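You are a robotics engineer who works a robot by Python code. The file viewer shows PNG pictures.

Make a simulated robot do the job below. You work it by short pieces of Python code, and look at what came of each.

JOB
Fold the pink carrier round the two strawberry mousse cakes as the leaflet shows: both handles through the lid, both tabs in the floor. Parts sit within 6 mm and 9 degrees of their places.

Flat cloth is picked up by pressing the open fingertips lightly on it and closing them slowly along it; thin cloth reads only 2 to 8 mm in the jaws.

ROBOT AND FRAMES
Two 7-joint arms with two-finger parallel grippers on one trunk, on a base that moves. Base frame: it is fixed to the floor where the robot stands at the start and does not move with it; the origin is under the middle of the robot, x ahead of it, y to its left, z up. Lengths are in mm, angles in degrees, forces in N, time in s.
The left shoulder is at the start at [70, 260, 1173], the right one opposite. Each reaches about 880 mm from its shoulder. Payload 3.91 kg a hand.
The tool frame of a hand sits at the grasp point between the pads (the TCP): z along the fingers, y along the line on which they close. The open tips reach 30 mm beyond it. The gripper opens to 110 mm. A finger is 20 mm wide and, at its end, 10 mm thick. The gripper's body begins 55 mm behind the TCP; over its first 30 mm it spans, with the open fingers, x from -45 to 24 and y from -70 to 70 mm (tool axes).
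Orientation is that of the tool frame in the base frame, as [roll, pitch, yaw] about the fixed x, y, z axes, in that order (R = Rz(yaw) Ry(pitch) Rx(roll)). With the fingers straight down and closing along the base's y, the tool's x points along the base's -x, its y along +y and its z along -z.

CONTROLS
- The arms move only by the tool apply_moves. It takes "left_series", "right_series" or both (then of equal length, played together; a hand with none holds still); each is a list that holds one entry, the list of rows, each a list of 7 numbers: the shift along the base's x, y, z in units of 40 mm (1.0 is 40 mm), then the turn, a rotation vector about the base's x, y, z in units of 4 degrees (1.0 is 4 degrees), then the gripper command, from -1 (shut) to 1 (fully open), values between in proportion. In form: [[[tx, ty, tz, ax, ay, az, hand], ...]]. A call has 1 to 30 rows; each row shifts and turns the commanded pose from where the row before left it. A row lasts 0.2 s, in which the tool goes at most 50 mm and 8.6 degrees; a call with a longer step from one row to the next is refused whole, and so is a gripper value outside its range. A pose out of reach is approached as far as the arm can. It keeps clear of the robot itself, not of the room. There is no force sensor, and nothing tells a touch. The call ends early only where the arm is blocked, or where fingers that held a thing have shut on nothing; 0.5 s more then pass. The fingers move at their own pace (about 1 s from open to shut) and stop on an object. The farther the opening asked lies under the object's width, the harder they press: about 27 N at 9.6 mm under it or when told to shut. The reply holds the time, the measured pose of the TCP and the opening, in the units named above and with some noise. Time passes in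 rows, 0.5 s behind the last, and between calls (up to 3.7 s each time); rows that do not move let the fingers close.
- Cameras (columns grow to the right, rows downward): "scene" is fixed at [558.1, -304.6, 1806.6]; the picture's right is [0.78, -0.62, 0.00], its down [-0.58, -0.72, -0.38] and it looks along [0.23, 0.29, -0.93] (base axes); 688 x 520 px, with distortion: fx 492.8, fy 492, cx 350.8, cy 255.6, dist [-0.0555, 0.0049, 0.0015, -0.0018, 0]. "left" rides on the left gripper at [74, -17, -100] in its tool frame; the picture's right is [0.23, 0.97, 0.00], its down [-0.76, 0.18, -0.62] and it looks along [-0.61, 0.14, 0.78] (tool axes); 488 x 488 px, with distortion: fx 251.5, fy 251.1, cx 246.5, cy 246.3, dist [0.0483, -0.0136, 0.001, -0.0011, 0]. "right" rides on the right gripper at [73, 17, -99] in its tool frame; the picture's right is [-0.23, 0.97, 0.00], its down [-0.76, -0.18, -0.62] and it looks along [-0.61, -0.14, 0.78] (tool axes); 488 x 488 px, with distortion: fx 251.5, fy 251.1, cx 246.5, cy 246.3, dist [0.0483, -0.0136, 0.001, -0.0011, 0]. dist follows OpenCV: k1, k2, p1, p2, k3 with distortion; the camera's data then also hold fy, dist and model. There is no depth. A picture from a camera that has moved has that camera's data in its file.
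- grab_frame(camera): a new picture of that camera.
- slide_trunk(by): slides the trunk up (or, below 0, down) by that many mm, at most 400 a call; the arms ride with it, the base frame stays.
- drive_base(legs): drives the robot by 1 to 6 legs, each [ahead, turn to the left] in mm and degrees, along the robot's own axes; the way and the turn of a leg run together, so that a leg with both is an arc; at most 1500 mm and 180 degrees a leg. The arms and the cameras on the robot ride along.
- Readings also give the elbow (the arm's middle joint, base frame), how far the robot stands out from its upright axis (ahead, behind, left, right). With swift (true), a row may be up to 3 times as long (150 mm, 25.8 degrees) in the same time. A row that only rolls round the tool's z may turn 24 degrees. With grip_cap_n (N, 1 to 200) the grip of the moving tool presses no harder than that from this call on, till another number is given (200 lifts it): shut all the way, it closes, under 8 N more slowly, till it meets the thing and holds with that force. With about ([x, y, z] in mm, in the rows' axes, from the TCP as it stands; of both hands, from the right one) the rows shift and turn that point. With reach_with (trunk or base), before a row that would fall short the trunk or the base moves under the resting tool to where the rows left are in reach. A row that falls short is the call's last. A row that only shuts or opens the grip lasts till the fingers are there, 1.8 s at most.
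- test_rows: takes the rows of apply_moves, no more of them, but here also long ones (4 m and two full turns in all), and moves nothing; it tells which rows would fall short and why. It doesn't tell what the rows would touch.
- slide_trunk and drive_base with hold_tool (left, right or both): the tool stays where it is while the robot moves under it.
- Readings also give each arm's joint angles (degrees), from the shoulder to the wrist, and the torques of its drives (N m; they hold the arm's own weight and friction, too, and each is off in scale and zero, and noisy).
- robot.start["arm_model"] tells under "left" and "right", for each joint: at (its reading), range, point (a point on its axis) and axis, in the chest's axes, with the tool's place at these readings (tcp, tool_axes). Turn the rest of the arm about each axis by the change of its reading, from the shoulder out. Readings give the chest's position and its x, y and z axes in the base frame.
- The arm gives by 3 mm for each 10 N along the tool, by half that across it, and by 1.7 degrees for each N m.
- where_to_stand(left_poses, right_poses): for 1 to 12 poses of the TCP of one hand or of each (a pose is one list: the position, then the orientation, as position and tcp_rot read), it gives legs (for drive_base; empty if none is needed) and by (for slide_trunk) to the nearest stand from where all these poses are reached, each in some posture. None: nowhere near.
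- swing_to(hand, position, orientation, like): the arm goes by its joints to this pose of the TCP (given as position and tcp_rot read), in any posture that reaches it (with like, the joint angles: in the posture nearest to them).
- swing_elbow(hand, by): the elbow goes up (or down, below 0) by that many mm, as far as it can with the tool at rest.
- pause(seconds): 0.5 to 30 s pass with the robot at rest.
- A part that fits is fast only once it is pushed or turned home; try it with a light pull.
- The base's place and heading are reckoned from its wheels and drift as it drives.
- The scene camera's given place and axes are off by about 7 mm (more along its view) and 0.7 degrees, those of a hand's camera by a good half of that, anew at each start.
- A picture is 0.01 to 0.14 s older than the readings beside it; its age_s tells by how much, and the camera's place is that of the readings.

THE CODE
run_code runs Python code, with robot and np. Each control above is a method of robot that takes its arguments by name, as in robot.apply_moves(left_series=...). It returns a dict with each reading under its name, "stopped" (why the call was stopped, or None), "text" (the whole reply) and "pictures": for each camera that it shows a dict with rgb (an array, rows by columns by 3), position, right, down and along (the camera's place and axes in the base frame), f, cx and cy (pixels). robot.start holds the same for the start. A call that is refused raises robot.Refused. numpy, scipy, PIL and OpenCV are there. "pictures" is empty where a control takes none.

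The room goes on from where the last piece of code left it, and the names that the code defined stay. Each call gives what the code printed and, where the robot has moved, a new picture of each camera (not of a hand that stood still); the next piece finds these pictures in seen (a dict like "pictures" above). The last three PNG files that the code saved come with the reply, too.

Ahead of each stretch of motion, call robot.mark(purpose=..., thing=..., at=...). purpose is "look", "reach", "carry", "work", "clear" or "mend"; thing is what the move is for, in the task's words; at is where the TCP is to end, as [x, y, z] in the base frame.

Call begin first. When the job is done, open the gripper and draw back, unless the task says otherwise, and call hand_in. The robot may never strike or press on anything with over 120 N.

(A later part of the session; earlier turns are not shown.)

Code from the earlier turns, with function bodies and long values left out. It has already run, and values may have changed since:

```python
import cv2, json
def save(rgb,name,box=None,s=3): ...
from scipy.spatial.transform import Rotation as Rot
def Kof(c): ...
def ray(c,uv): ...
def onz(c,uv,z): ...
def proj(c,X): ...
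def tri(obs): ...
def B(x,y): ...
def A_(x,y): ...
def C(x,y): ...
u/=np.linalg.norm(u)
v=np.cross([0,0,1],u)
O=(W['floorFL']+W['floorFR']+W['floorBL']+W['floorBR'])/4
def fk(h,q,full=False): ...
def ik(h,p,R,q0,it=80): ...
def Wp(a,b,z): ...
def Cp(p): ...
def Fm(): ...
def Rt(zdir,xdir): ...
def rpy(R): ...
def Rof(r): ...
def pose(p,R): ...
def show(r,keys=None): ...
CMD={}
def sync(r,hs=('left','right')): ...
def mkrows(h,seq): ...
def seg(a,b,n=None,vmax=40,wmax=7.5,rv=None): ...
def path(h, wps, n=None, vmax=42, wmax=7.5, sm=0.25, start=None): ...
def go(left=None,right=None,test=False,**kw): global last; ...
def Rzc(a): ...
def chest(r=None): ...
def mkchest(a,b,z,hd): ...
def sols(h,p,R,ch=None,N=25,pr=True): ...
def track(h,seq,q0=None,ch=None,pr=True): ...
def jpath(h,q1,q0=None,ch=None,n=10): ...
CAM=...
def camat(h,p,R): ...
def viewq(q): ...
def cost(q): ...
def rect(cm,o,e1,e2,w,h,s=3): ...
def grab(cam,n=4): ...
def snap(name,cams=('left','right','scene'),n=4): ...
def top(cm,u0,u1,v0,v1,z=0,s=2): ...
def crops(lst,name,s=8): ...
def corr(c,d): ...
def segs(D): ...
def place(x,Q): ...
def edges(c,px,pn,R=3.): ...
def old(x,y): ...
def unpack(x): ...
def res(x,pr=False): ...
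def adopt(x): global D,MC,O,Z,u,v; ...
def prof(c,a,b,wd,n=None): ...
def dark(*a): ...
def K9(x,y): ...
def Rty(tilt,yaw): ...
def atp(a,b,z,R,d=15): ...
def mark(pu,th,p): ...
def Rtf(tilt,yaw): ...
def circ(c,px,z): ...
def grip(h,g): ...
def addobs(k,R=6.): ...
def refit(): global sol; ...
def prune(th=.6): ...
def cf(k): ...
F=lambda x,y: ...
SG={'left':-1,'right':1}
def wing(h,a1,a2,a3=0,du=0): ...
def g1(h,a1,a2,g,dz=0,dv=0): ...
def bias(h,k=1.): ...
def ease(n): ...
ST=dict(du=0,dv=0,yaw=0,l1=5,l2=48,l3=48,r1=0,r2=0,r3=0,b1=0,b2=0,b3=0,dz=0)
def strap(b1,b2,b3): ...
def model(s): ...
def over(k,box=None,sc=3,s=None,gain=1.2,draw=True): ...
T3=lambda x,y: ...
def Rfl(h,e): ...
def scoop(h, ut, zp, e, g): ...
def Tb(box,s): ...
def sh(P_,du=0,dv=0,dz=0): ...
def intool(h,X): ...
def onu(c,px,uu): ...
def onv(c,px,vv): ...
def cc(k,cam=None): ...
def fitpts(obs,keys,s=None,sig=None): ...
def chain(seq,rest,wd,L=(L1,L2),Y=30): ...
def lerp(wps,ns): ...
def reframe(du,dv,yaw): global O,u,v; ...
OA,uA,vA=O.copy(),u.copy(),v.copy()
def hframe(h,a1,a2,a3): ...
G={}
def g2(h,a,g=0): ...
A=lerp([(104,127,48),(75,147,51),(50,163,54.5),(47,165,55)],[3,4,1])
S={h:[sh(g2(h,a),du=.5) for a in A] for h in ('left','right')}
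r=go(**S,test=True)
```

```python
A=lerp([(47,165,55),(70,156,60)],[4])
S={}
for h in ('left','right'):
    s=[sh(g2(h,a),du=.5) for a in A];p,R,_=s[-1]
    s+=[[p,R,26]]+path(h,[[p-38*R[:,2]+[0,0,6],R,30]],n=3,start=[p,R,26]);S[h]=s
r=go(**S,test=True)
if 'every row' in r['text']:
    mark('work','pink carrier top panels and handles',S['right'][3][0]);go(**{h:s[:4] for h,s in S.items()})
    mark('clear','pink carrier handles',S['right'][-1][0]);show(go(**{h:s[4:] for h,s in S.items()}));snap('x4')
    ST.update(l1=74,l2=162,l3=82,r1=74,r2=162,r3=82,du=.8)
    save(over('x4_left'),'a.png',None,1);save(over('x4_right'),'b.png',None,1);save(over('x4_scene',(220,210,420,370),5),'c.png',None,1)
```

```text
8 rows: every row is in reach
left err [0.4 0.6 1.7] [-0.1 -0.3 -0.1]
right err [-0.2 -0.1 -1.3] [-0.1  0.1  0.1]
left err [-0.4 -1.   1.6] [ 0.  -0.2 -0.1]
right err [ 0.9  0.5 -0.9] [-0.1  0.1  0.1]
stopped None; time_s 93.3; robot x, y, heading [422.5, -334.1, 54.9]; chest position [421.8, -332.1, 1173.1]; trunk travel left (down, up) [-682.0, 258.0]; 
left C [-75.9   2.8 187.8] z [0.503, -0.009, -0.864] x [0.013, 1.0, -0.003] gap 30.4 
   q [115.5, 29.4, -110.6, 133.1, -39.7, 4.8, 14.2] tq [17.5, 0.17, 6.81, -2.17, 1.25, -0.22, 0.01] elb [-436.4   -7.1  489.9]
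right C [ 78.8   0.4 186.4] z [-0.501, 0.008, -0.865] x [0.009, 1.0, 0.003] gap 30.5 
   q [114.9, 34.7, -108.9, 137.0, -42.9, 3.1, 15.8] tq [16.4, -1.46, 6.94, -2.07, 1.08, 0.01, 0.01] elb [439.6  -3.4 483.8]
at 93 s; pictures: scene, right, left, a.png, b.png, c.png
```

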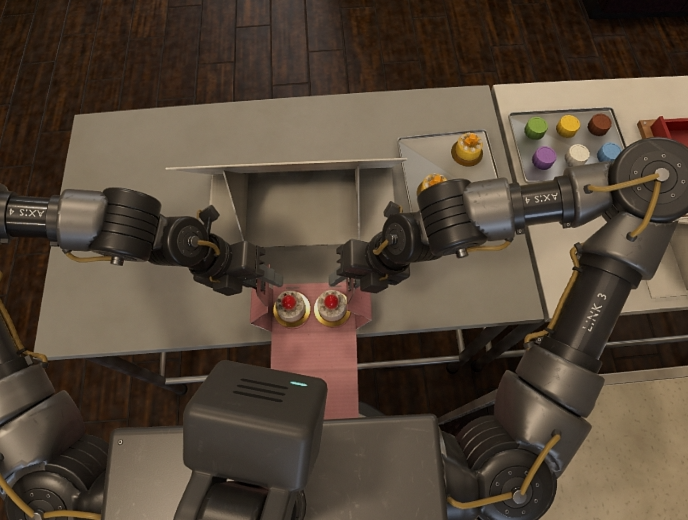

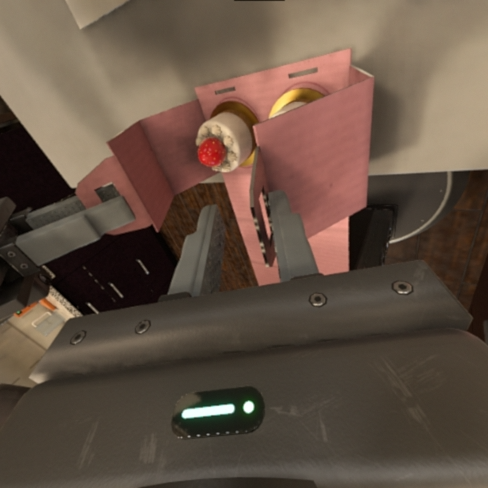

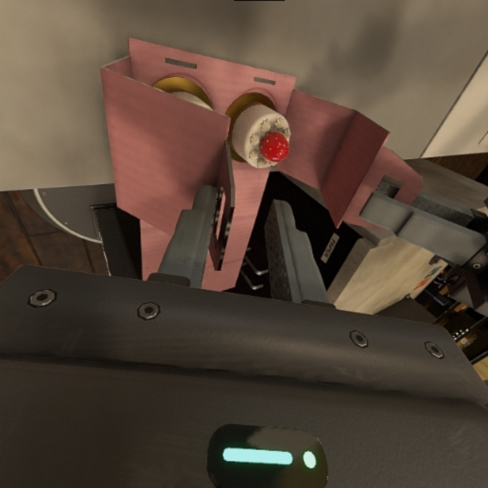

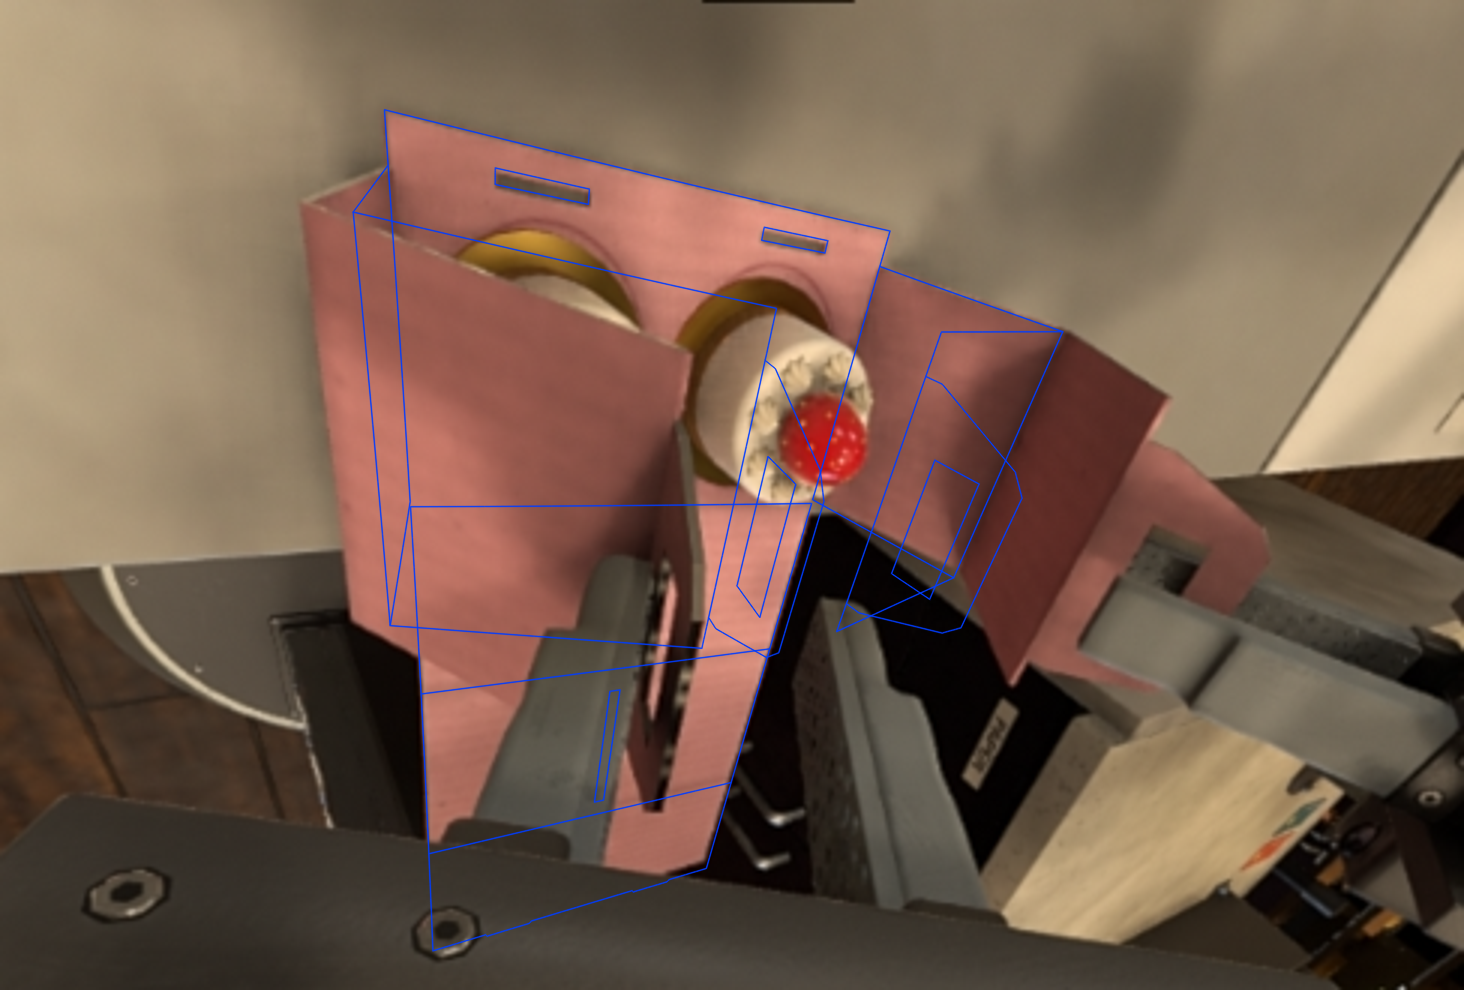

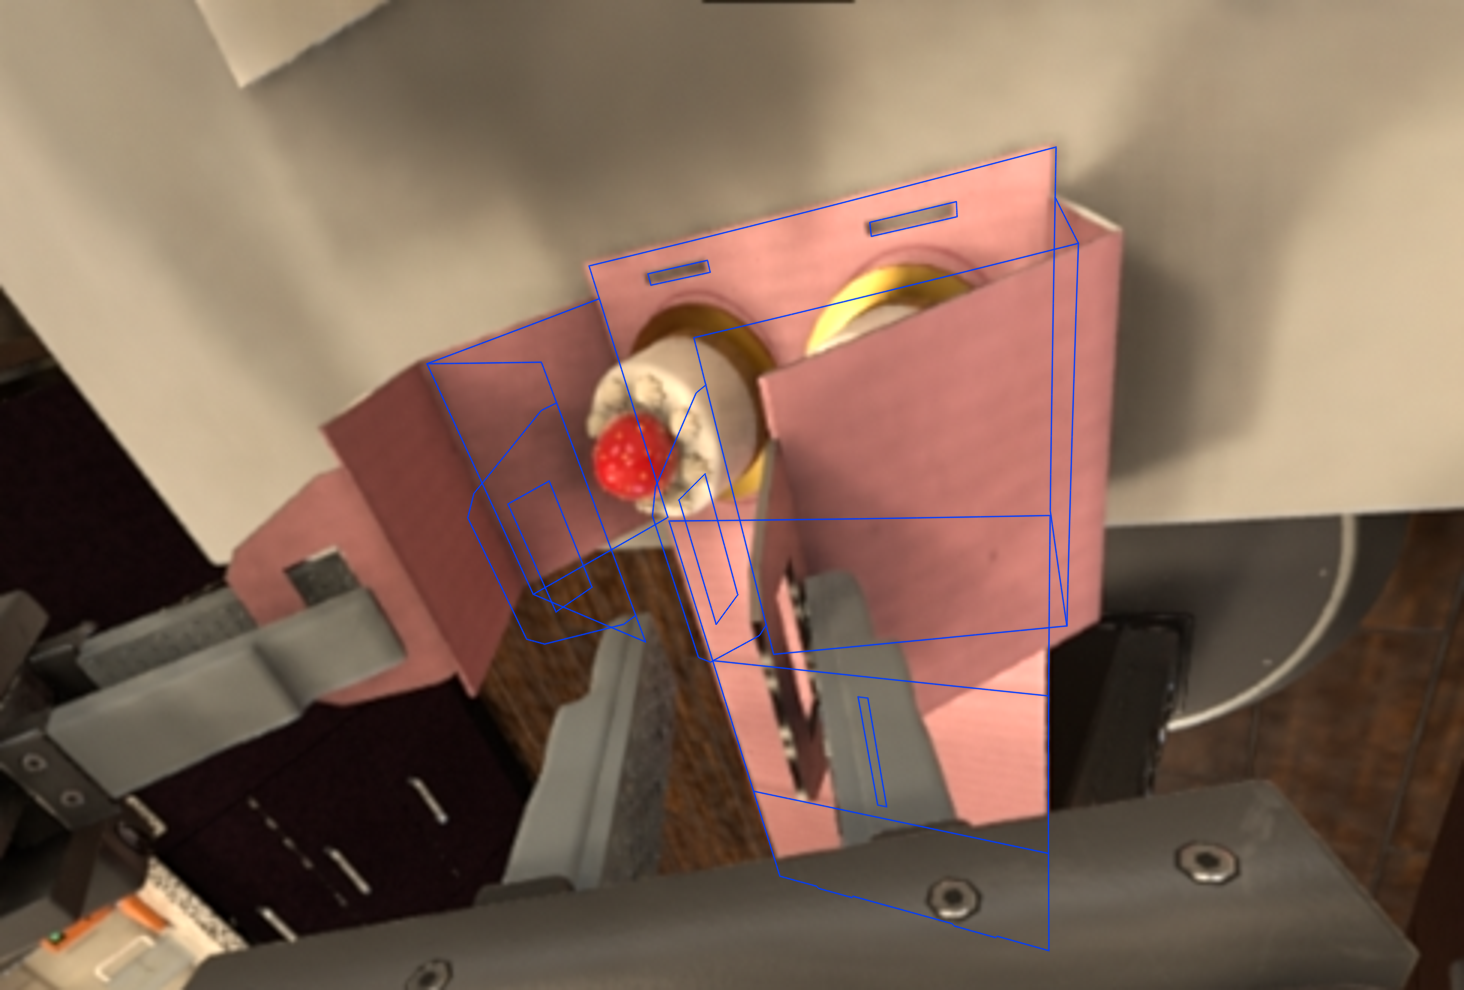

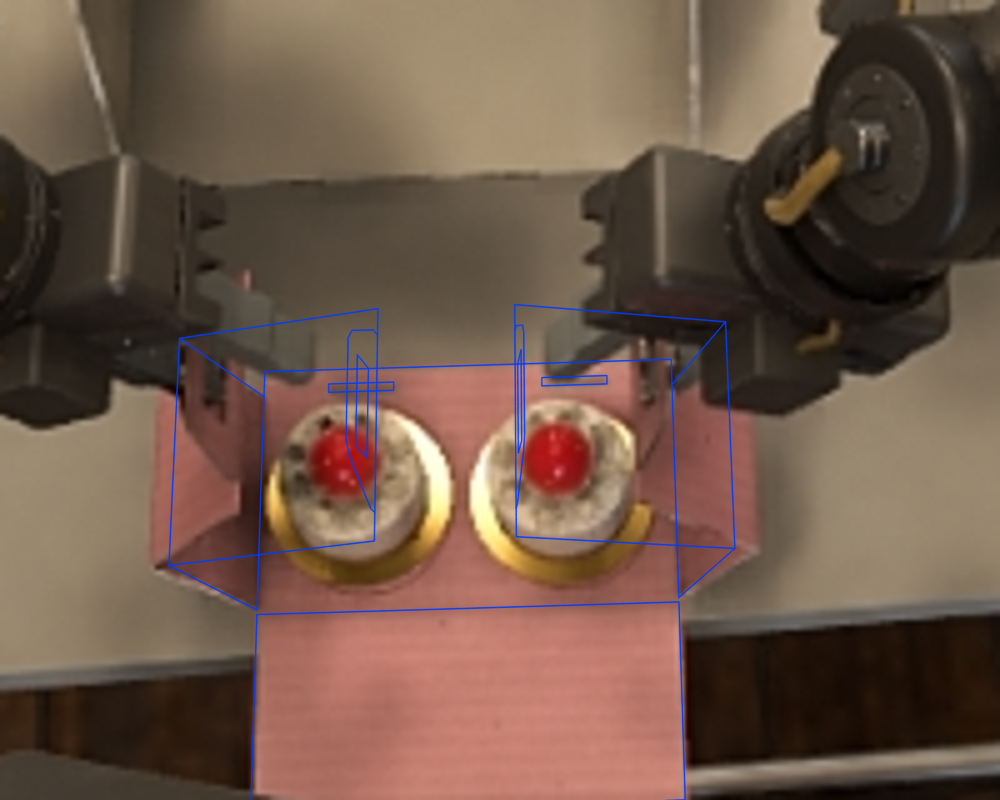

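```python
obs=[('x4_left','floor',1,T3(386,110)),('x4_left','floor',2,T3(890,231)),('x4_left','ltop',5,T3(303,200)),('x4_left','ltop',4,T3(692,352)),('x4_left','rtop',5,T3(1066,329)),('x4_left','rtop',4,T3(1170,398)),('x4_left','rtop',1,T3(1013,687)),('x4_left','lhandle',4,T3(695,622)),('x4_left','lhandle',3,T3(653,811)),('x4_left','rhandle',4,T3(1272,556)),
('x4_right','floor',1,T3(585,262)),('x4_right','floor',2,T3(1055,145)),('x4_right','rtop',5,T3(1122,229)),('x4_right','rtop',4,T3(760,376)),('x4_right','ltop',5,T3(422,360)),('x4_right','ltop',4,T3(322,428)),('x4_right','ltop',1,T3(471,696)),('x4_right','rhandle',4,T3(757,622)),('x4_right','rhandle',3,T3(806,798)),('x4_right','lhandle',4,T3(227,582))]
ST.update(fitpts(obs,['du','dv','yaw','l1','l2','l3','r1','r2','r3']))
print(wing('left',ST['l1'],ST['l2'],ST['l3'])[:4])
```

```text
{'du': 1.0, 'dv': 0.3, 'yaw': -0.0, 'l1': 67.6, 'l2': 121.8, 'l3': 69.2, 'r1': 68.1, 'r2': 122.3, 'r3': 69.7} res [-0.2  0.2 -0.5 -0.1  0.1 -0.1  0.  -0.6  1.1  0.4  0.4 -0.5 -0.4 -0.4 -0.5  0.6  0.6 -0.1 -0.3  1.5  1.   0.4  0.2 -0.2 -0.4  0.2  0.1 -0.3 -1.6  0.4 -0.6
 -0.5  1.   0.4  0.7  0.2 -0.6 -0.1  0.1 -0.1] fn [-0.   0.7 -1.  -0.  -0.  -0.2  0.6  0.  -0.2  0.1  0.   0. ]
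(array([-85.9,   0. ,   1. ]), array([-115.5,    0. ,   72.8]), array([-70.5,   0. , 145.3]), array([-85.2,   0. , 183.9]))
at 93 s; pictures: none, as the robot has not moved
```

```python
import itertools
def boxpts(lo,hi,st=6):
    ax=[np.linspace(a,b,max(2,int(abs(b-a)/st)+1)) for a,b in zip(lo,hi)];g=np.array(np.meshgrid(*ax,indexing='ij')).reshape(3,-1).T
    k=sum(((g[:,i]==ax[i][0])|(g[:,i]==ax[i][-1])).astype(int) for i in range(3));return g[k>=1],k[k>=1]
def handpts(h,g,edge=False):
    out={};g=max(g,1)/2
    def add(n,lo,hi,f=lambda p:p):
        p,k=boxpts(lo,hi,3 if edge else 6);out[n]=f(p[k>=2] if edge else p)
    for s in (-1,1):
        add('tip%d'%s,(-10,s*g,5),(10,s*(g+10),30));add('fin%d'%s,(-11,s*g,-55),(11,s*(g+17),5))
    add('house',(-24,-62,-110),(24,62,-55));add('side',(-45,-20,-105),(-24,20,-65))
    M=CAM[h][1];o=CAM[h][0]+M.T@MC[h][:3];add('cam',(-15,-15,-24),(15,15,2),lambda p:CAM[h][0]+p@M)
    th=np.linspace(0,2*np.pi,48);out['wrist']=np.array([[r*np.cos(t),r*np.sin(t),z] for z,r in [(-115,38),(-135,40),(-155,42),(-175,46),(-195,46),(-215,46)] for t in th])
    return out
def drawhand(im,k,box,sc,h,P_):
    for n,p in handpts(h,P_[2],True).items():
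        for q in (proj(cc(k),P_[0]+p@P_[1].T)+.5-box[:2])*sc: cv2.circle(im,(int(q[0]),int(q[1])),1,(0,255,0),-1)
box=(140,180,480,330);im=over('x4_scene',box,4.4,gain=1.6,draw=False)
for h in ('left','right'):drawhand(im,'x4_scene',box,4.4,h,CMD[h])
save(np.vstack([im,over('x4_scene',box,4.4,gain=1.6,draw=False)]),'a.png',None,1)
```

```text
at 93 s; pictures: a.png
```

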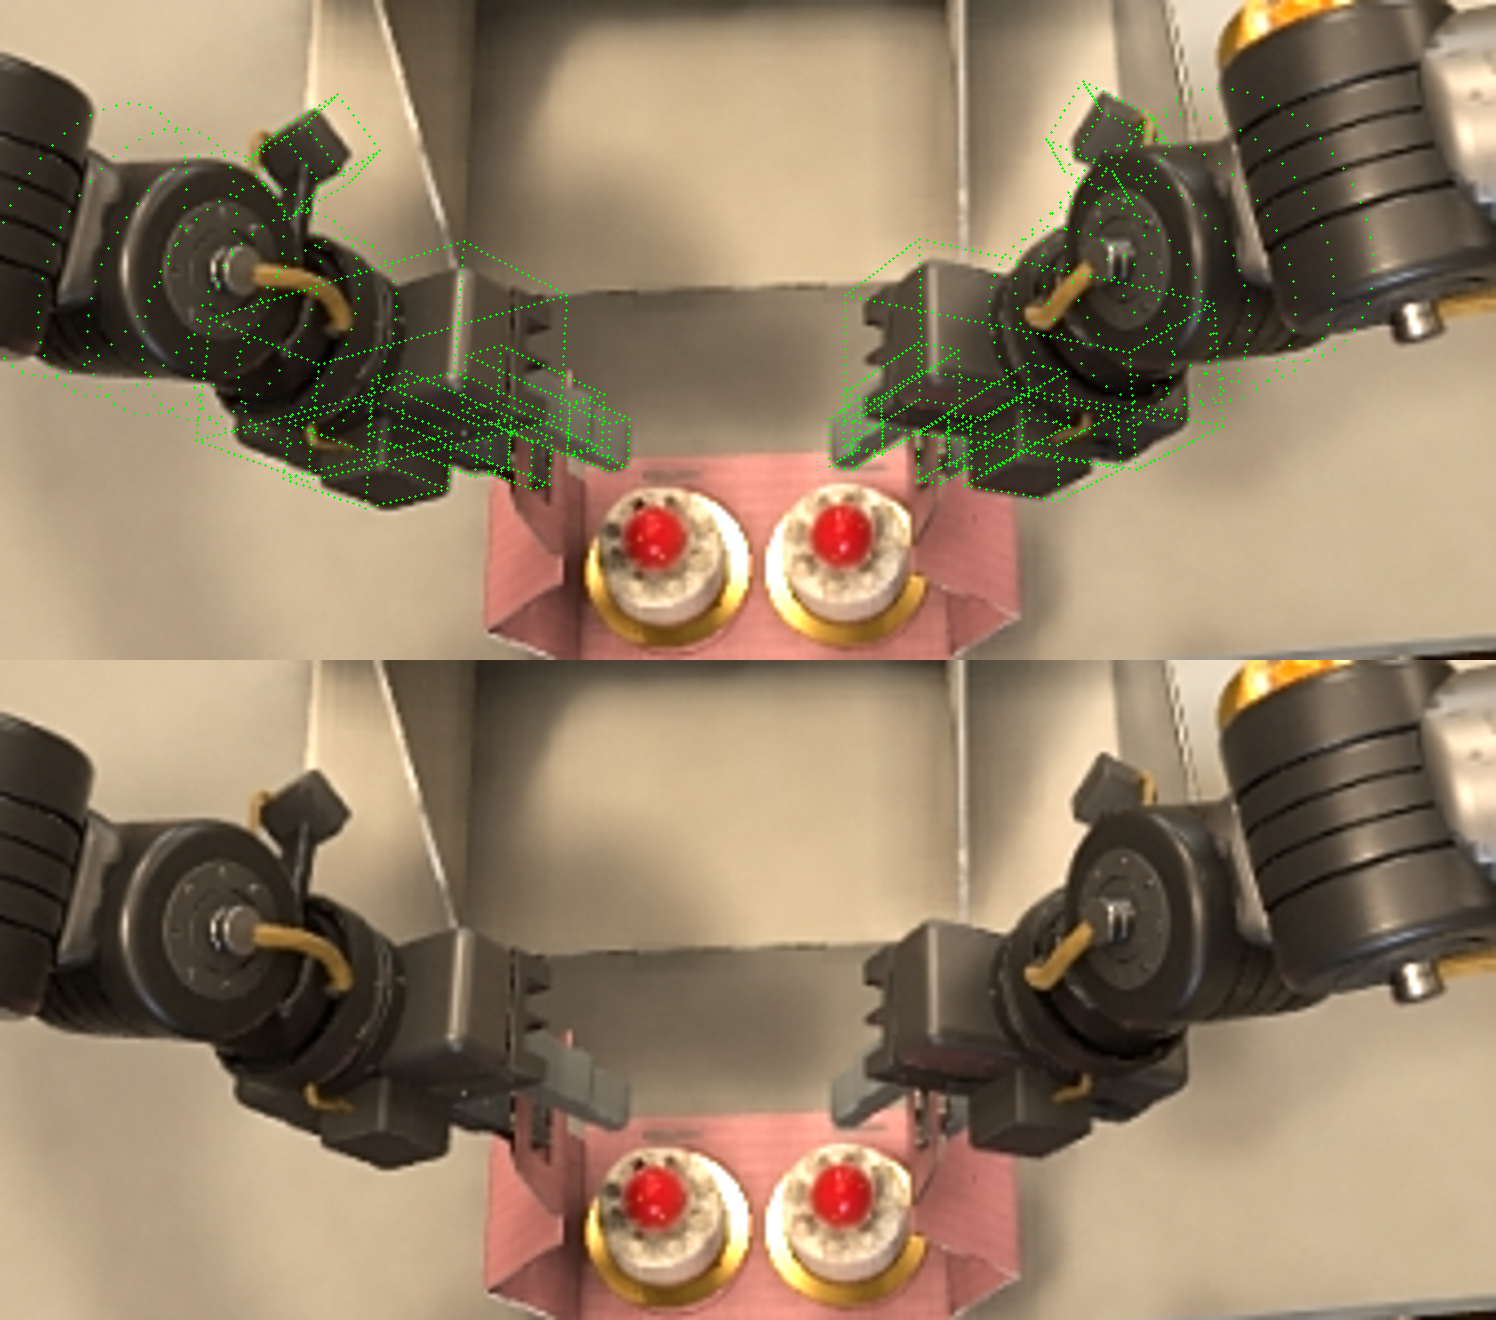

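```python
from scipy.spatial import cKDTree
def handpts(h,g,edge=False):
    out={};g=max(g,1)/2
    def add(n,lo,hi,f=lambda p:p):
        p,k=boxpts(lo,hi,3 if edge else 4);out[n]=f(p[k>=2] if edge else p)
    for s in (-1,1):
        add('tip%d'%s,(-10,s*g,5),(10,s*(g+10),30));add('fin%d'%s,(-11,s*g,-55),(11,s*(g+16),5))
    add('house',(-23,-58,-110),(23,58,-55));add('side',(-46,-19,-110),(-23,19,-70))
    M=CAM[h][1];add('cam',(-13,-13,-26),(13,13,0),lambda p:CAM[h][0]+p@M)
    th=np.linspace(0,2*np.pi,48);out['wrist']=np.array([[r*np.cos(t),r*np.sin(t),z] for z,r in [(-115,33),(-130,33),(-145,35),(-160,40),(-175,42),(-195,42),(-215,42),(-235,42)] for t in th])
    return out
WA=lambda p:OA+np.array(p)@np.array([uA,vA,[0,0,1]])
def quad(a,b,c,st=4):
    a,b,c=map(lambda x:np.array(x,float),(a,b,c));s,t=np.meshgrid(np.linspace(0,1,int(np.linalg.norm(b-a)/st)+2),np.linspace(0,1,int(np.linalg.norm(c-a)/st)+2));return a+s.reshape(-1,1)*(b-a)+t.reshape(-1,1)*(c-a)
STAND=cKDTree(WA(np.vstack([quad((-249,144,262),(172,151,262),(-252,288,0)),quad((-166,114.5,3),(-166,181.6,192),(-166,140,3)),quad((84,120,3),(84,186,192),(84,145,3)),quad((-247,104,3),(173,112,3),(-248,150,3))])))
def world(h,P_): return {n:P_[0]+p@P_[1].T for n,p in handpts(h,P_[2]).items()}
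def dmin(Wd,T,skip=()): return min((round(float(T.query(p)[0].min())),n) for n,p in Wd.items() if not n.startswith(skip or ('#',)))
def panels(s,names):
    E=model(s);o=[]
    for n in names:
        p=E[n]
        if 'handle' in n:o+=[np.linspace(a,b,20) for i in range(3) for a,b in zip(np.linspace(p[i],p[i+1],10),np.linspace(p[7-i],p[6-i],10))]
        else:o.append(quad(p[0],p[1],p[-2] if n in('back','lwall','rwall') else p[-1],3))
    return cKDTree(np.vstack(o))
def clear(sl=None,sr=None,step=1):
    sl=sl or [CMD['left']];sr=sr or [CMD['right']];n=max(len(sl),len(sr));o=[]
    for i in range(0,n,step):
        a=world('left',sl[min(i,len(sl)-1)]);b=world('right',sr[min(i,len(sr)-1)])
        o.append([(*dmin(a,STAND),i),(*dmin(b,STAND),i),(*dmin(a,cKDTree(np.vstack(list(b.values())))),i)])
    print('L-stand',min(x[0] for x in o),'R-stand',min(x[1] for x in o),'L-R',min(x[2] for x in o))
reframe(ST['du'],ST['dv'],ST['yaw']);ST.update(du=0,dv=0,yaw=0)
def rh(ut,vt,zt,e,tau,g,h='right'):
    # outer pad's tip centre at (ut,vt,zt); e: elevation toward own side, tau: lean toward the front
    s=SG[h];R=Rfl(h,e)@Rot.from_euler('y',-tau,degrees=True).as_matrix();er=np.radians(e);n=np.array([-s*np.sin(er),0,np.cos(er)])
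    return [Wp(*(np.array([s*ut,vt,zt])+n*g/2))-30*R[:,2],R,g]
for h in SG: print(Cp(CMD[h][0]+CMD[h][1]@[0,15*SG[h],30]))
print(Fm().T@rh(0,0,0,90,26,0)[1][:,2])
sl=path('left',[rh(150,2,156,42,0,30,'left'),rh(185,0,158,28,0,30,'left')],n=7)
sr=path('right',[rh(125,1,158,60,0,40),rh(160,1,150,60,0,60)],n=7)
clear(sl,sr);r=go(left=sl,right=sr,test=True)
if 'every row' in r['text']:
    mark('clear','pink carrier handles',sl[-1][0]);show(go(left=sl,right=sr));snap('y1')
    ST.update(l1=45,l2=95,l3=45,r1=45,r2=95,r3=45)
    save(over('y1_left'),'a.png',None,1);save(over('y1_right'),'b.png',None,1)
```

```text
[-74.5   3.3 152.7]
[ 74.9  -0.2 153.8]
[-0.  -0.4 -0.9]
L-stand (78, 'cam', 1) R-stand (85, 'cam', 3) L-R (98, 'tip1', 0)
7 rows: every row is in reach
left err [-1.4 -0.7  1.2] [ 0.1 -0.2  0.2]
right err [-1.4  0.  -0.2] [0.1 0.  0. ]
stopped None; time_s 95.4; robot x, y, heading [422.5, -334.1, 54.9]; chest position [421.1, -332.3, 1172.7]; trunk travel left (down, up) [-682.0, 258.0]; 
left C [-205.8   -0.7  186.5] z [0.885, 0.004, -0.466] x [-0.004, 1.0, 0.002] gap 30.4 
   q [101.2, 69.2, -113.6, 131.8, -21.0, 22.9, -20.3] tq [13.43, -2.03, 8.02, 0.55, 1.84, 0.23, 0.06] elb [-614.9 -166.5  369.3]
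right C [147.6   1.  190.8] z [-0.5, 0.001, -0.866] x [-0.0, 1.0, 0.002] gap 60.6 
   q [117.8, 47.8, -111.8, 138.6, -45.1, 10.1, 5.7] tq [14.79, -4.5, 6.58, -2.17, 1.12, 0.09, 0.05] elb [511.  -55.4 469.3]
at 95 s; pictures: scene, right, left, a.png, b.png
```

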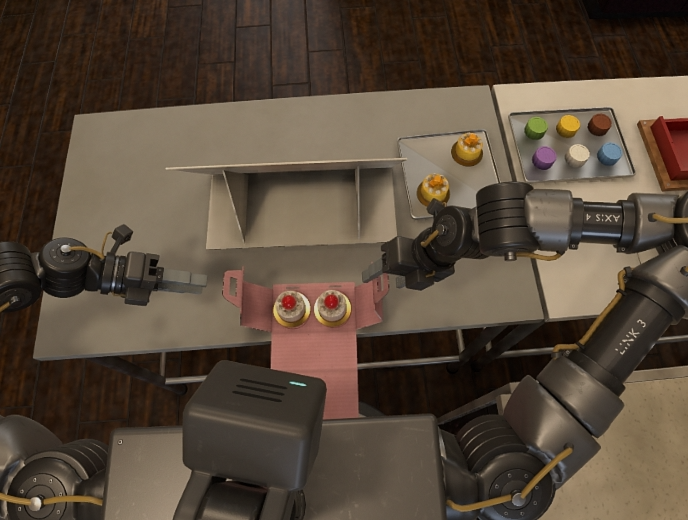

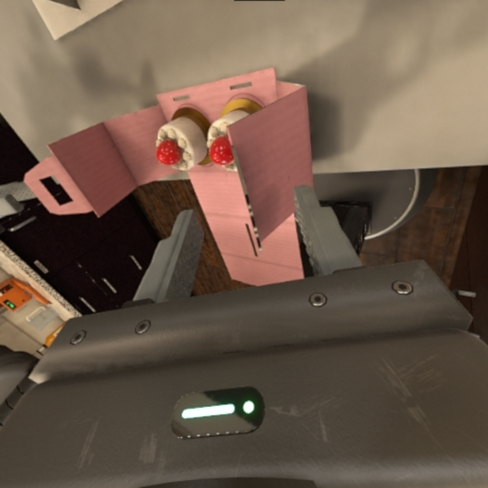

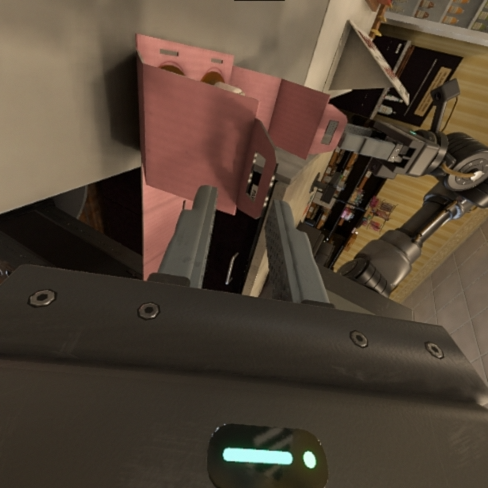

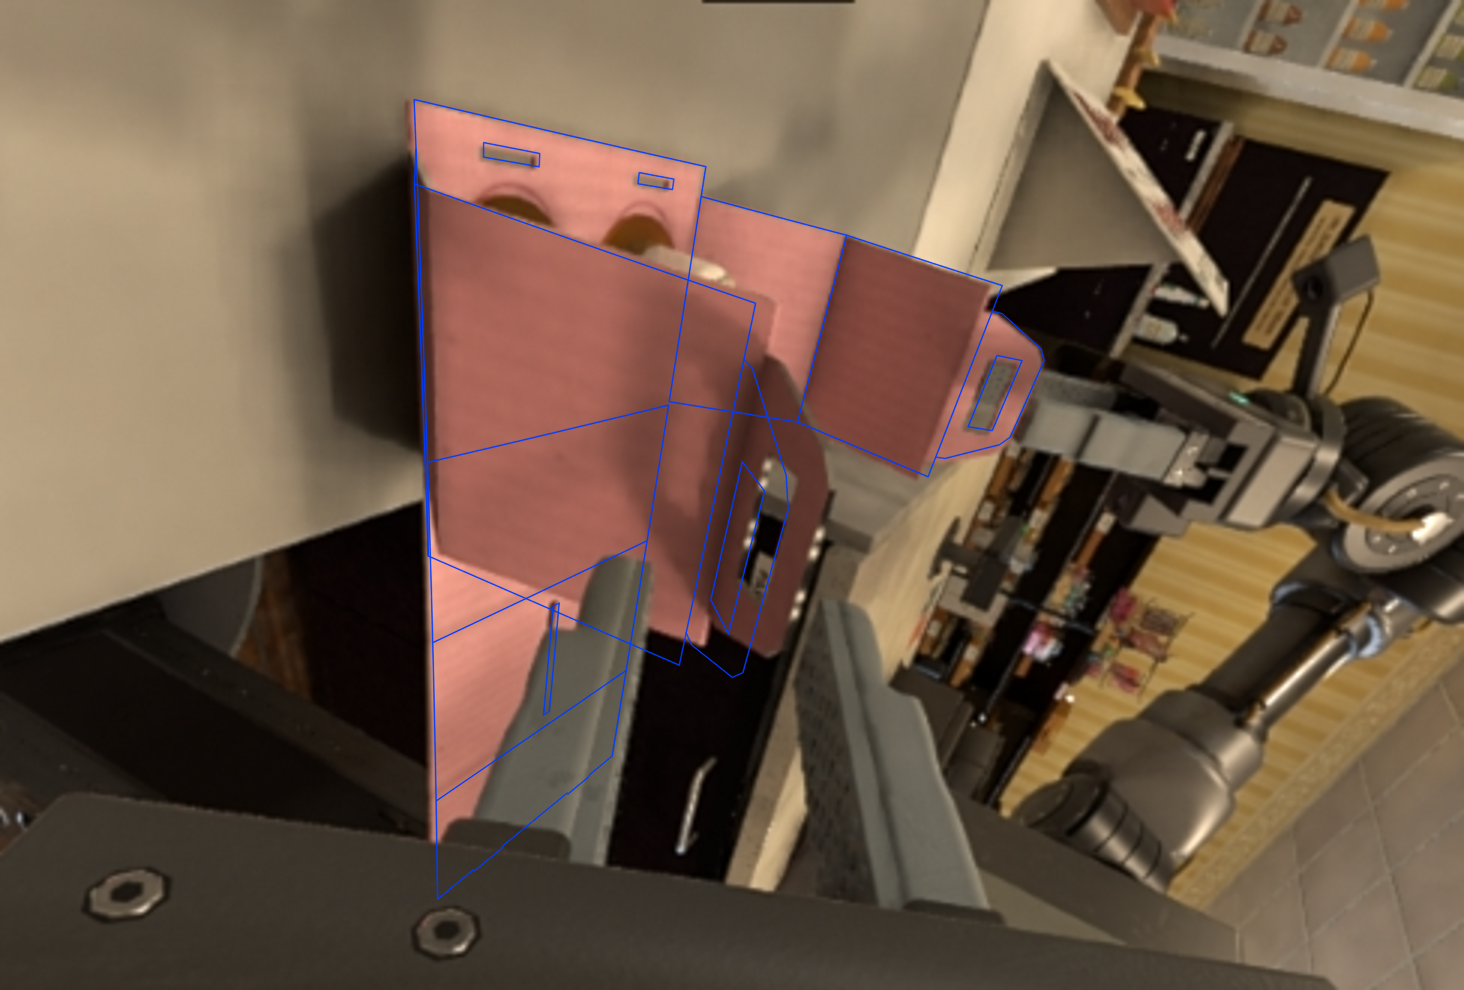

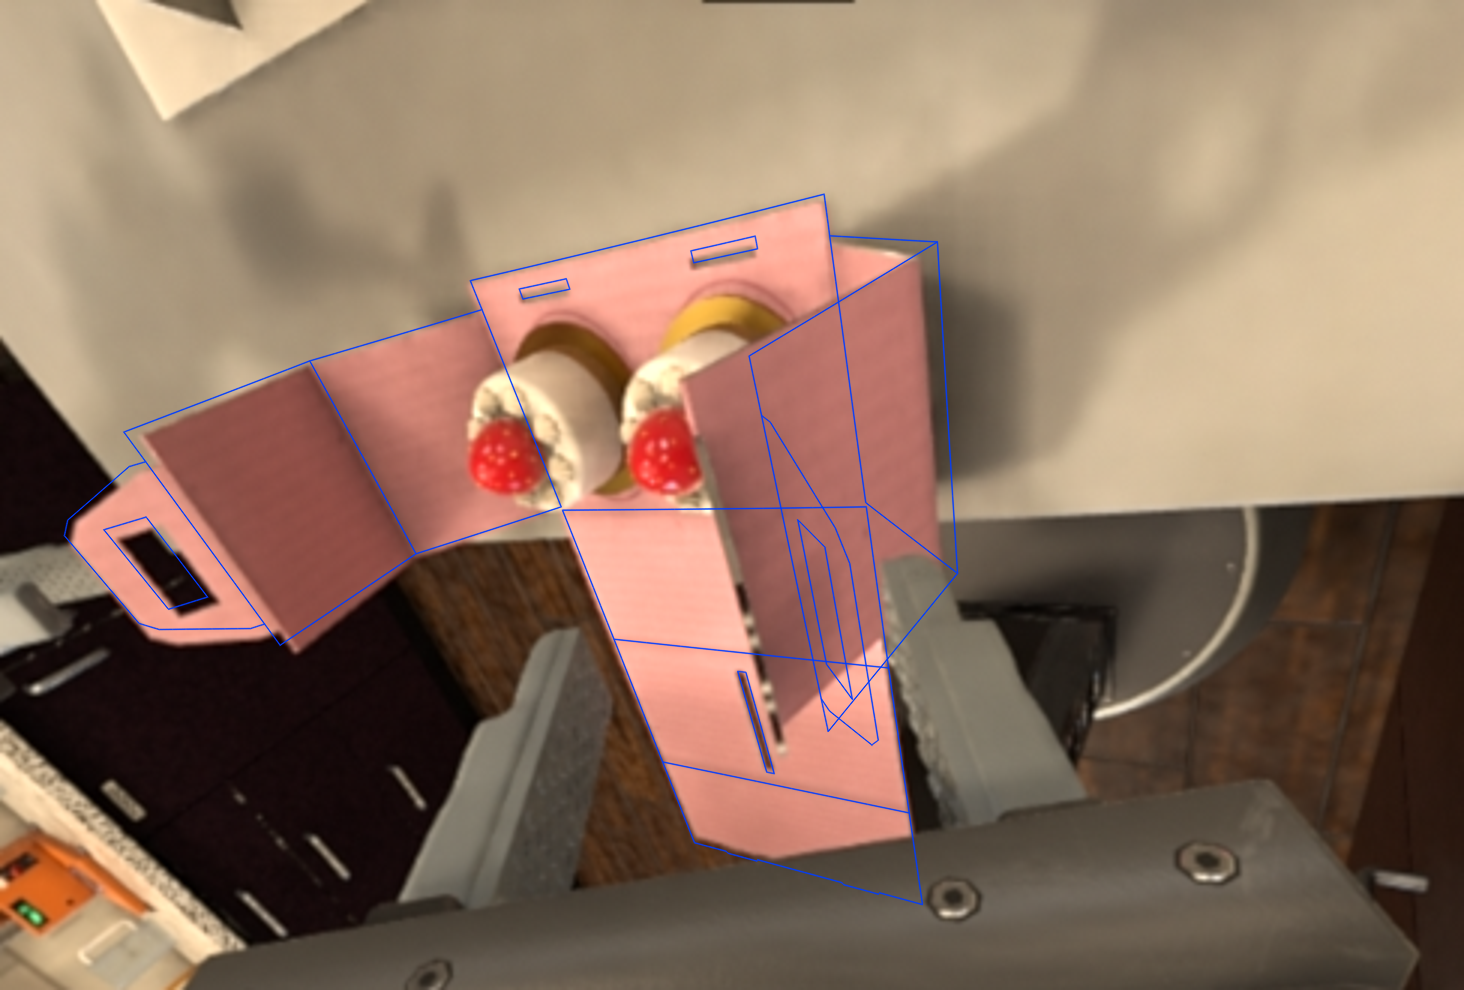

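```python
def lpush(a1,a2,off=0,e=25,g=0):
    p0,p1,p2,p3,d=wing('left',a1,a2);c=p1+60*d(a2)+(1+off)*d(a2-90);er=np.radians(e);c=c+10.5*np.array([np.sin(er),0,np.cos(er)])
    return rh(-c[0],-10,c[2],e,0,g,'left')
def rval(a1,a2,a3,e,tau,g,off=0,hh=6,vt=27):
    p0,p1,p2,p3,d=wing('right',a1,a2,a3);c=p2+hh*d(a3)+(1+off)*d(a3-90);return rh(c[0],vt,c[2],e,tau,g)
sl=path('left',[lpush(49,101,24,26,22),lpush(49,101,6)],n=5);sr=path('right',[rval(49,101,50,56,6,104,5)],n=5)
for a,b in zip(lerp([(49,101),(64,126),(75,146),(77,150)],[4,4,1]),lerp([(49,101,50,56,6),(59,116,64,57,8),(69,134,82,60,10),(70,136,84,60,10)],[4,4,1])):
    sl.append(lpush(*a));sr.append(rval(*b,104))
    s=dict(ST,l1=a[0],l2=a[1],l3=a[1]-53);print(dmin(world('right',sr[-1]),panels(s,['lhandle','ltop'])),end=' ')
clear(sl,sr);r=go(left=sl,right=sr,test=True)
s2=[rval(70,136,84,e,10,104) for e in (68,76,83,90)];clear(sl[-1:],s2);go(left=sl,right=sr+s2,test=True)
if 'every row' in r['text']:
    mark('work','pink carrier handles',sr[-1][0]);show(go(left=sl,right=sr));snap('y2')
    ST.update(l1=77,l2=150,l3=97,r1=70,r2=136,r3=84)
    save(over('y2_left'),'a.png',None,1);save(over('y2_right'),'b.png',None,1)
```

```text
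(145, 'tip-1') (127, 'tip-1') (107, 'tip-1') (85, 'tip-1') (64, 'tip-1') (47, 'tip-1') (34, 'tip-1') (29, 'tip-1') (34, 'tip-1') L-stand (112, 'cam', 0) R-stand (33, 'cam', 12) L-R (56, 'house', 13)
14 rows: every row is in reach
L-stand (116, 'cam', 0) R-stand (32, 'cam', 2) L-R (16, 'fin1', 3)
18 rows: every row is in reach
left err [-0.6 -0.1  1.4] [-0.1 -0.1 -0.1]
right err [-0.2 -0.2 -1.4] [-0.2 -0.2 -0. ]
stopped None; time_s 98.5; robot x, y, heading [422.5, -334.1, 54.9]; chest position [421.2, -332.3, 1172.7]; trunk travel left (down, up) [-682.0, 258.0]; 
left C [-75.3 -10.1 131.2] z [0.907, -0.002, -0.421] x [0.002, 1.0, -0.002] gap 0.0 
   q [86.9, 47.5, -114.2, 132.3, -7.6, 0.0, -21.0] tq [15.7, 1.49, 7.29, 1.59, 2.01, 0.3, -0.03] elb [-533.5  -49.1  325.2]
right C [ 22.3  32.  189.3] z [-0.489, -0.177, -0.854] x [-0.086, 0.984, -0.155] gap 104.2 
   q [111.6, 25.6, -107.5, 119.9, -41.5, 19.1, 10.8] tq [17.73, -0.85, 7.9, -2.39, 1.32, 0.05, 0.05] elb [381.7  27.9 475. ]
at 99 s; pictures: scene, right, left, a.png, b.png
```

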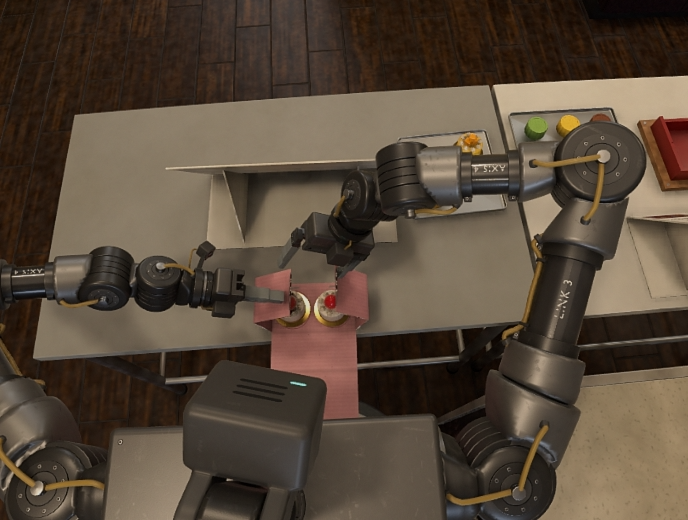

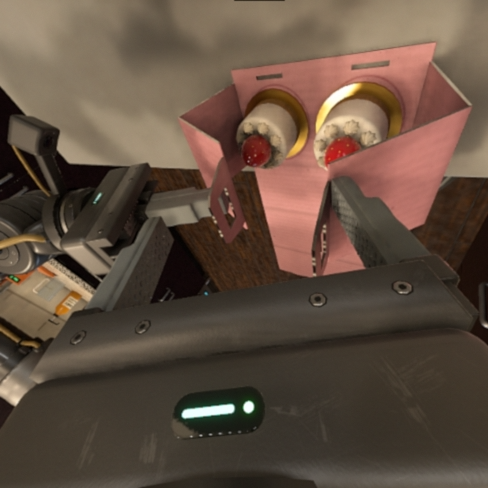

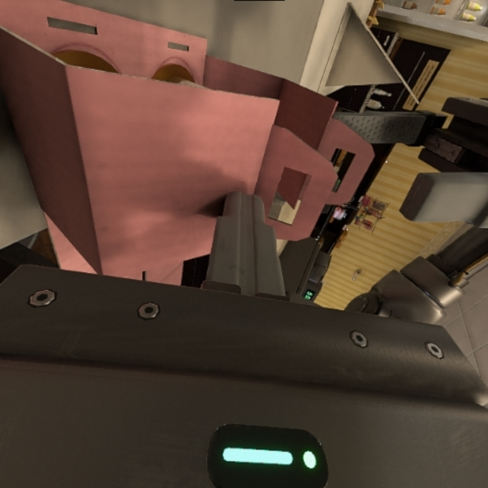

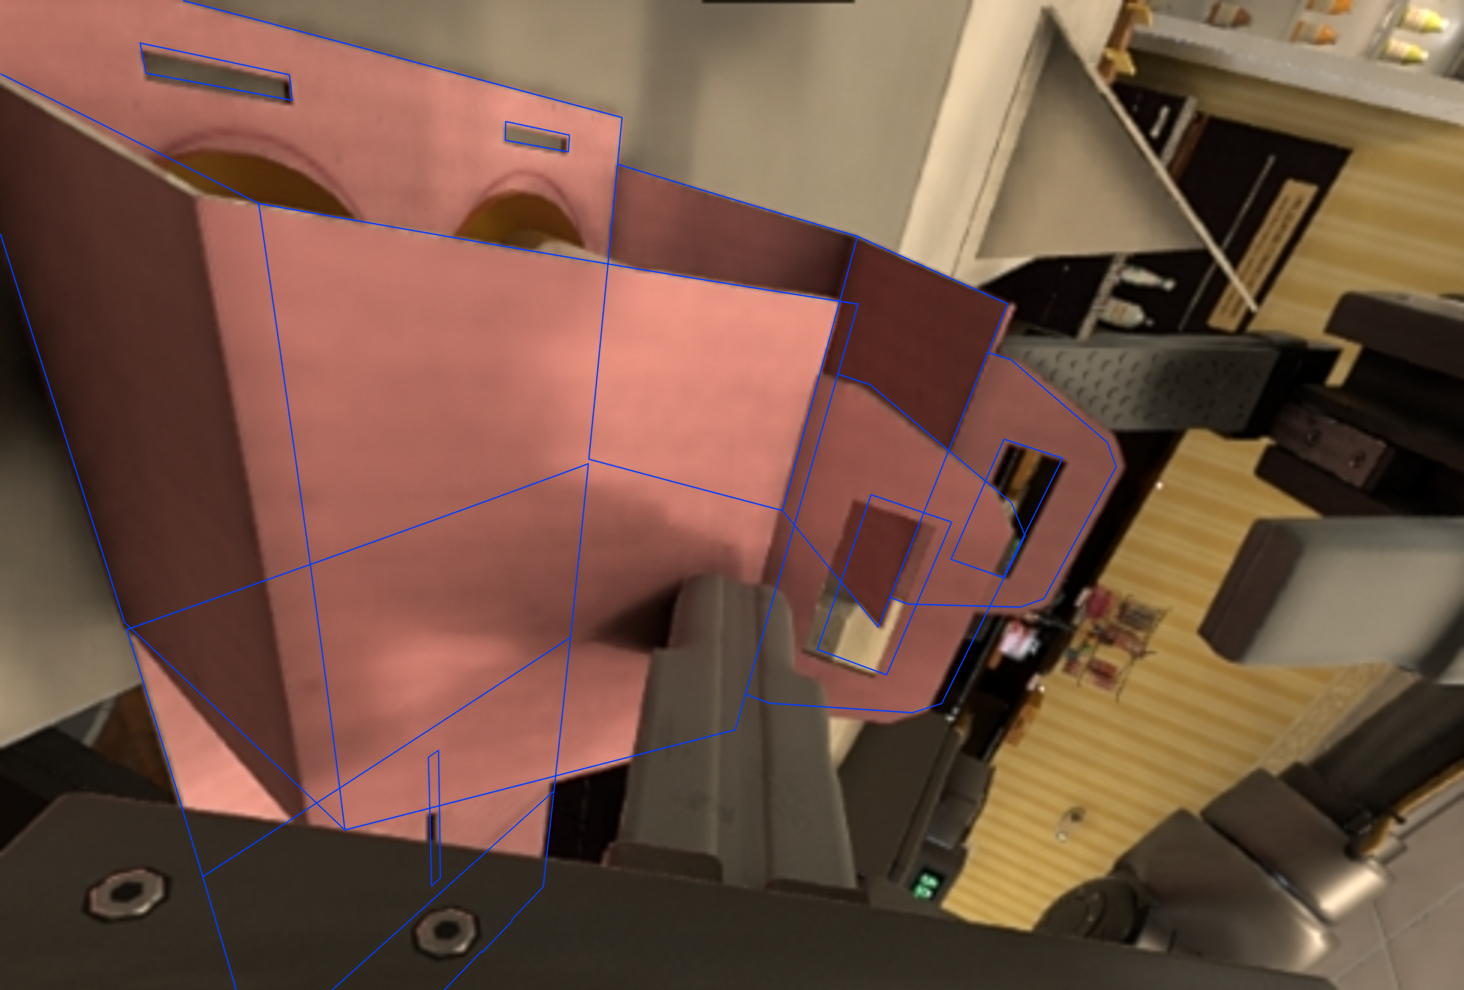

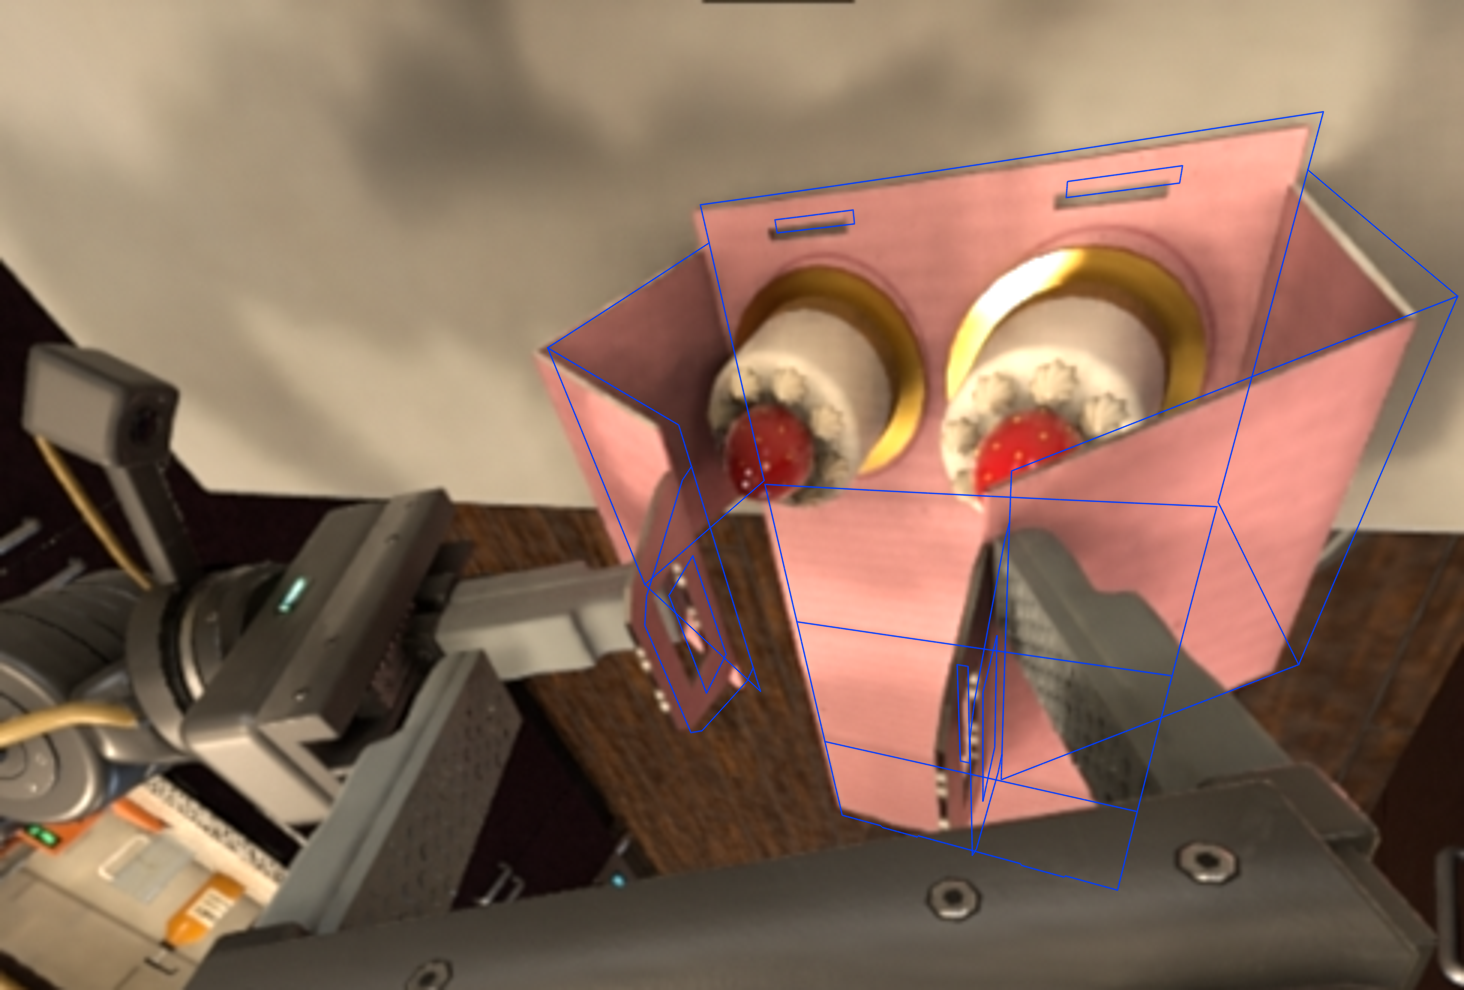

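```python
obs=[('y2_left','floor',2,T3(619,121)),('y2_left','ltop',5,T3(197,196)),('y2_left','ltop',4,T3(838,301)),('y2_left','rtop',5,T3(857,239)),('y2_left','rtop',4,T3(1011,305)),('y2_left','slot-1',3,T3(141,50)),('y2_left','lhole',3,T3(857,501)),('y2_left','lhole',2,T3(938,527)),
('y2_right','floor',1,T3(695,212)),('y2_right','floor',2,T3(1309,124)),('y2_right','rtop',5,T3(1416,317)),('y2_right','rtop',4,T3(981,490)),('y2_right','ltop',5,T3(536,351)),('y2_right','ltop',4,T3(660,421)),('y2_right','lhandle',4,T3(631,622)),('y2_right','lhandle',3,T3(682,727)),('y2_right','rhandle',4,T3(942,757))]
ST.update(fitpts(obs,['du','dv','yaw','l1','l2','l3','r1','r2','r3']))
print(wing('left',ST['l1'],ST['l2'],ST['l3'],ST['du'])[:4],wing('right',ST['r1'],ST['r2'],ST['r3'],ST['du'])[:4])
```

```text
{'du': -5.0, 'dv': -0.2, 'yaw': -0.2, 'l1': 75.9, 'l2': 151.2, 'l3': 97.3, 'r1': 71.7, 'r2': 134.6, 'r3': 82.6} res [-1.7 -1.8 -0.4 -0.4  0.6  0.4 -1.1 -0.4  1.2  1.3 41.8  6.  -0.6 -0.8 -0.1 -0.  -0.5 -1.  -0.5  0.5  0.  -0.5 -0.1 -0.5  0.1 -0.3  2.4  1.7  0.5  0.4 -1.
  1.   0.1 -0.7] fn [-0.4 -0.4  0.4  0.1 -0.   0.   0.4 -1.9  1.   0.   0.2  0.4]
(array([-90.9,   0. ,   1. ]), array([-109.8,    0. ,   76.4]), array([-35. ,   0. , 117.4]), array([-29.7,   0. , 158.4])) (array([80.9,  0. ,  1. ]), array([105.3,   0. ,  74.8]), array([ 45.4,   0. , 135.5]), array([ 50.8,   0. , 176.5]))
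at 99 s; pictures: none, as the robot has not moved
```

```python
reframe(ST['du'],ST['dv'],ST['yaw']);ST.update(du=0,dv=0,yaw=0)
c0=Cp(CMD['right'][0]+CMD['right'][1]@[0,52,30]);print(c0)
sr=[rh(*a,10,104) for a in lerp([(c0[0],27,c0[2],60),(52,27,135,90)],[4])]
sl=[CMD['left']]*4+[lpush(73,144),lpush(68,134),lpush(62,122,6),lpush(55,110,15)]
clear(sl,sr);r=go(left=sl,right=sr,test=True)
if 'every row' in r['text']:
    mark('work','pink carrier handles',sr[-1][0]);show(go(left=sl,right=sr));snap('y3')
    ST.update(l1=70,l2=136,l3=84,r1=70,r2=136,r3=84)
    save(over('y3_left'),'a.png',None,1);save(over('y3_right'),'b.png',None,1)
```

```text
[ 57.6  27.4 139.1]
L-stand (116, 'cam', 0) R-stand (32, 'cam', 2) L-R (16, 'fin1', 3)
8 rows: every row is in reach
left err [0.2 0.1 0.9] [-0.1 -0.1  0.1]
right err [ 0.7  0.6 -0.5] [-0.   0.1  0.1]
stopped None; time_s 100.6; robot x, y, heading [422.5, -334.1, 54.9]; chest position [421.0, -332.2, 1172.6]; trunk travel left (down, up) [-682.0, 258.0]; 
left C [-147.6   -9.9  149.6] z [0.907, 0.001, -0.421] x [-0.002, 1.0, -0.002] gap 0.0 
   q [92.5, 61.3, -115.8, 133.1, -12.0, 12.9, -23.3] tq [14.06, 1.08, 7.45, 1.7, 1.96, 0.32, -0.1] elb [-586.4 -120.5  347.2]
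right C [  0.7  32.8 164. ] z [-0.001, -0.174, -0.985] x [-0.002, 0.985, -0.174] gap 104.2 
   q [118.2, 0.5, -113.2, 106.1, -57.2, 30.6, 17.9] tq [18.6, 3.61, 6.35, -2.92, 0.06, 0.32, 0.06] elb [227.   30.3 519.2]
at 101 s; pictures: scene, right, left, a.png, b.png
```

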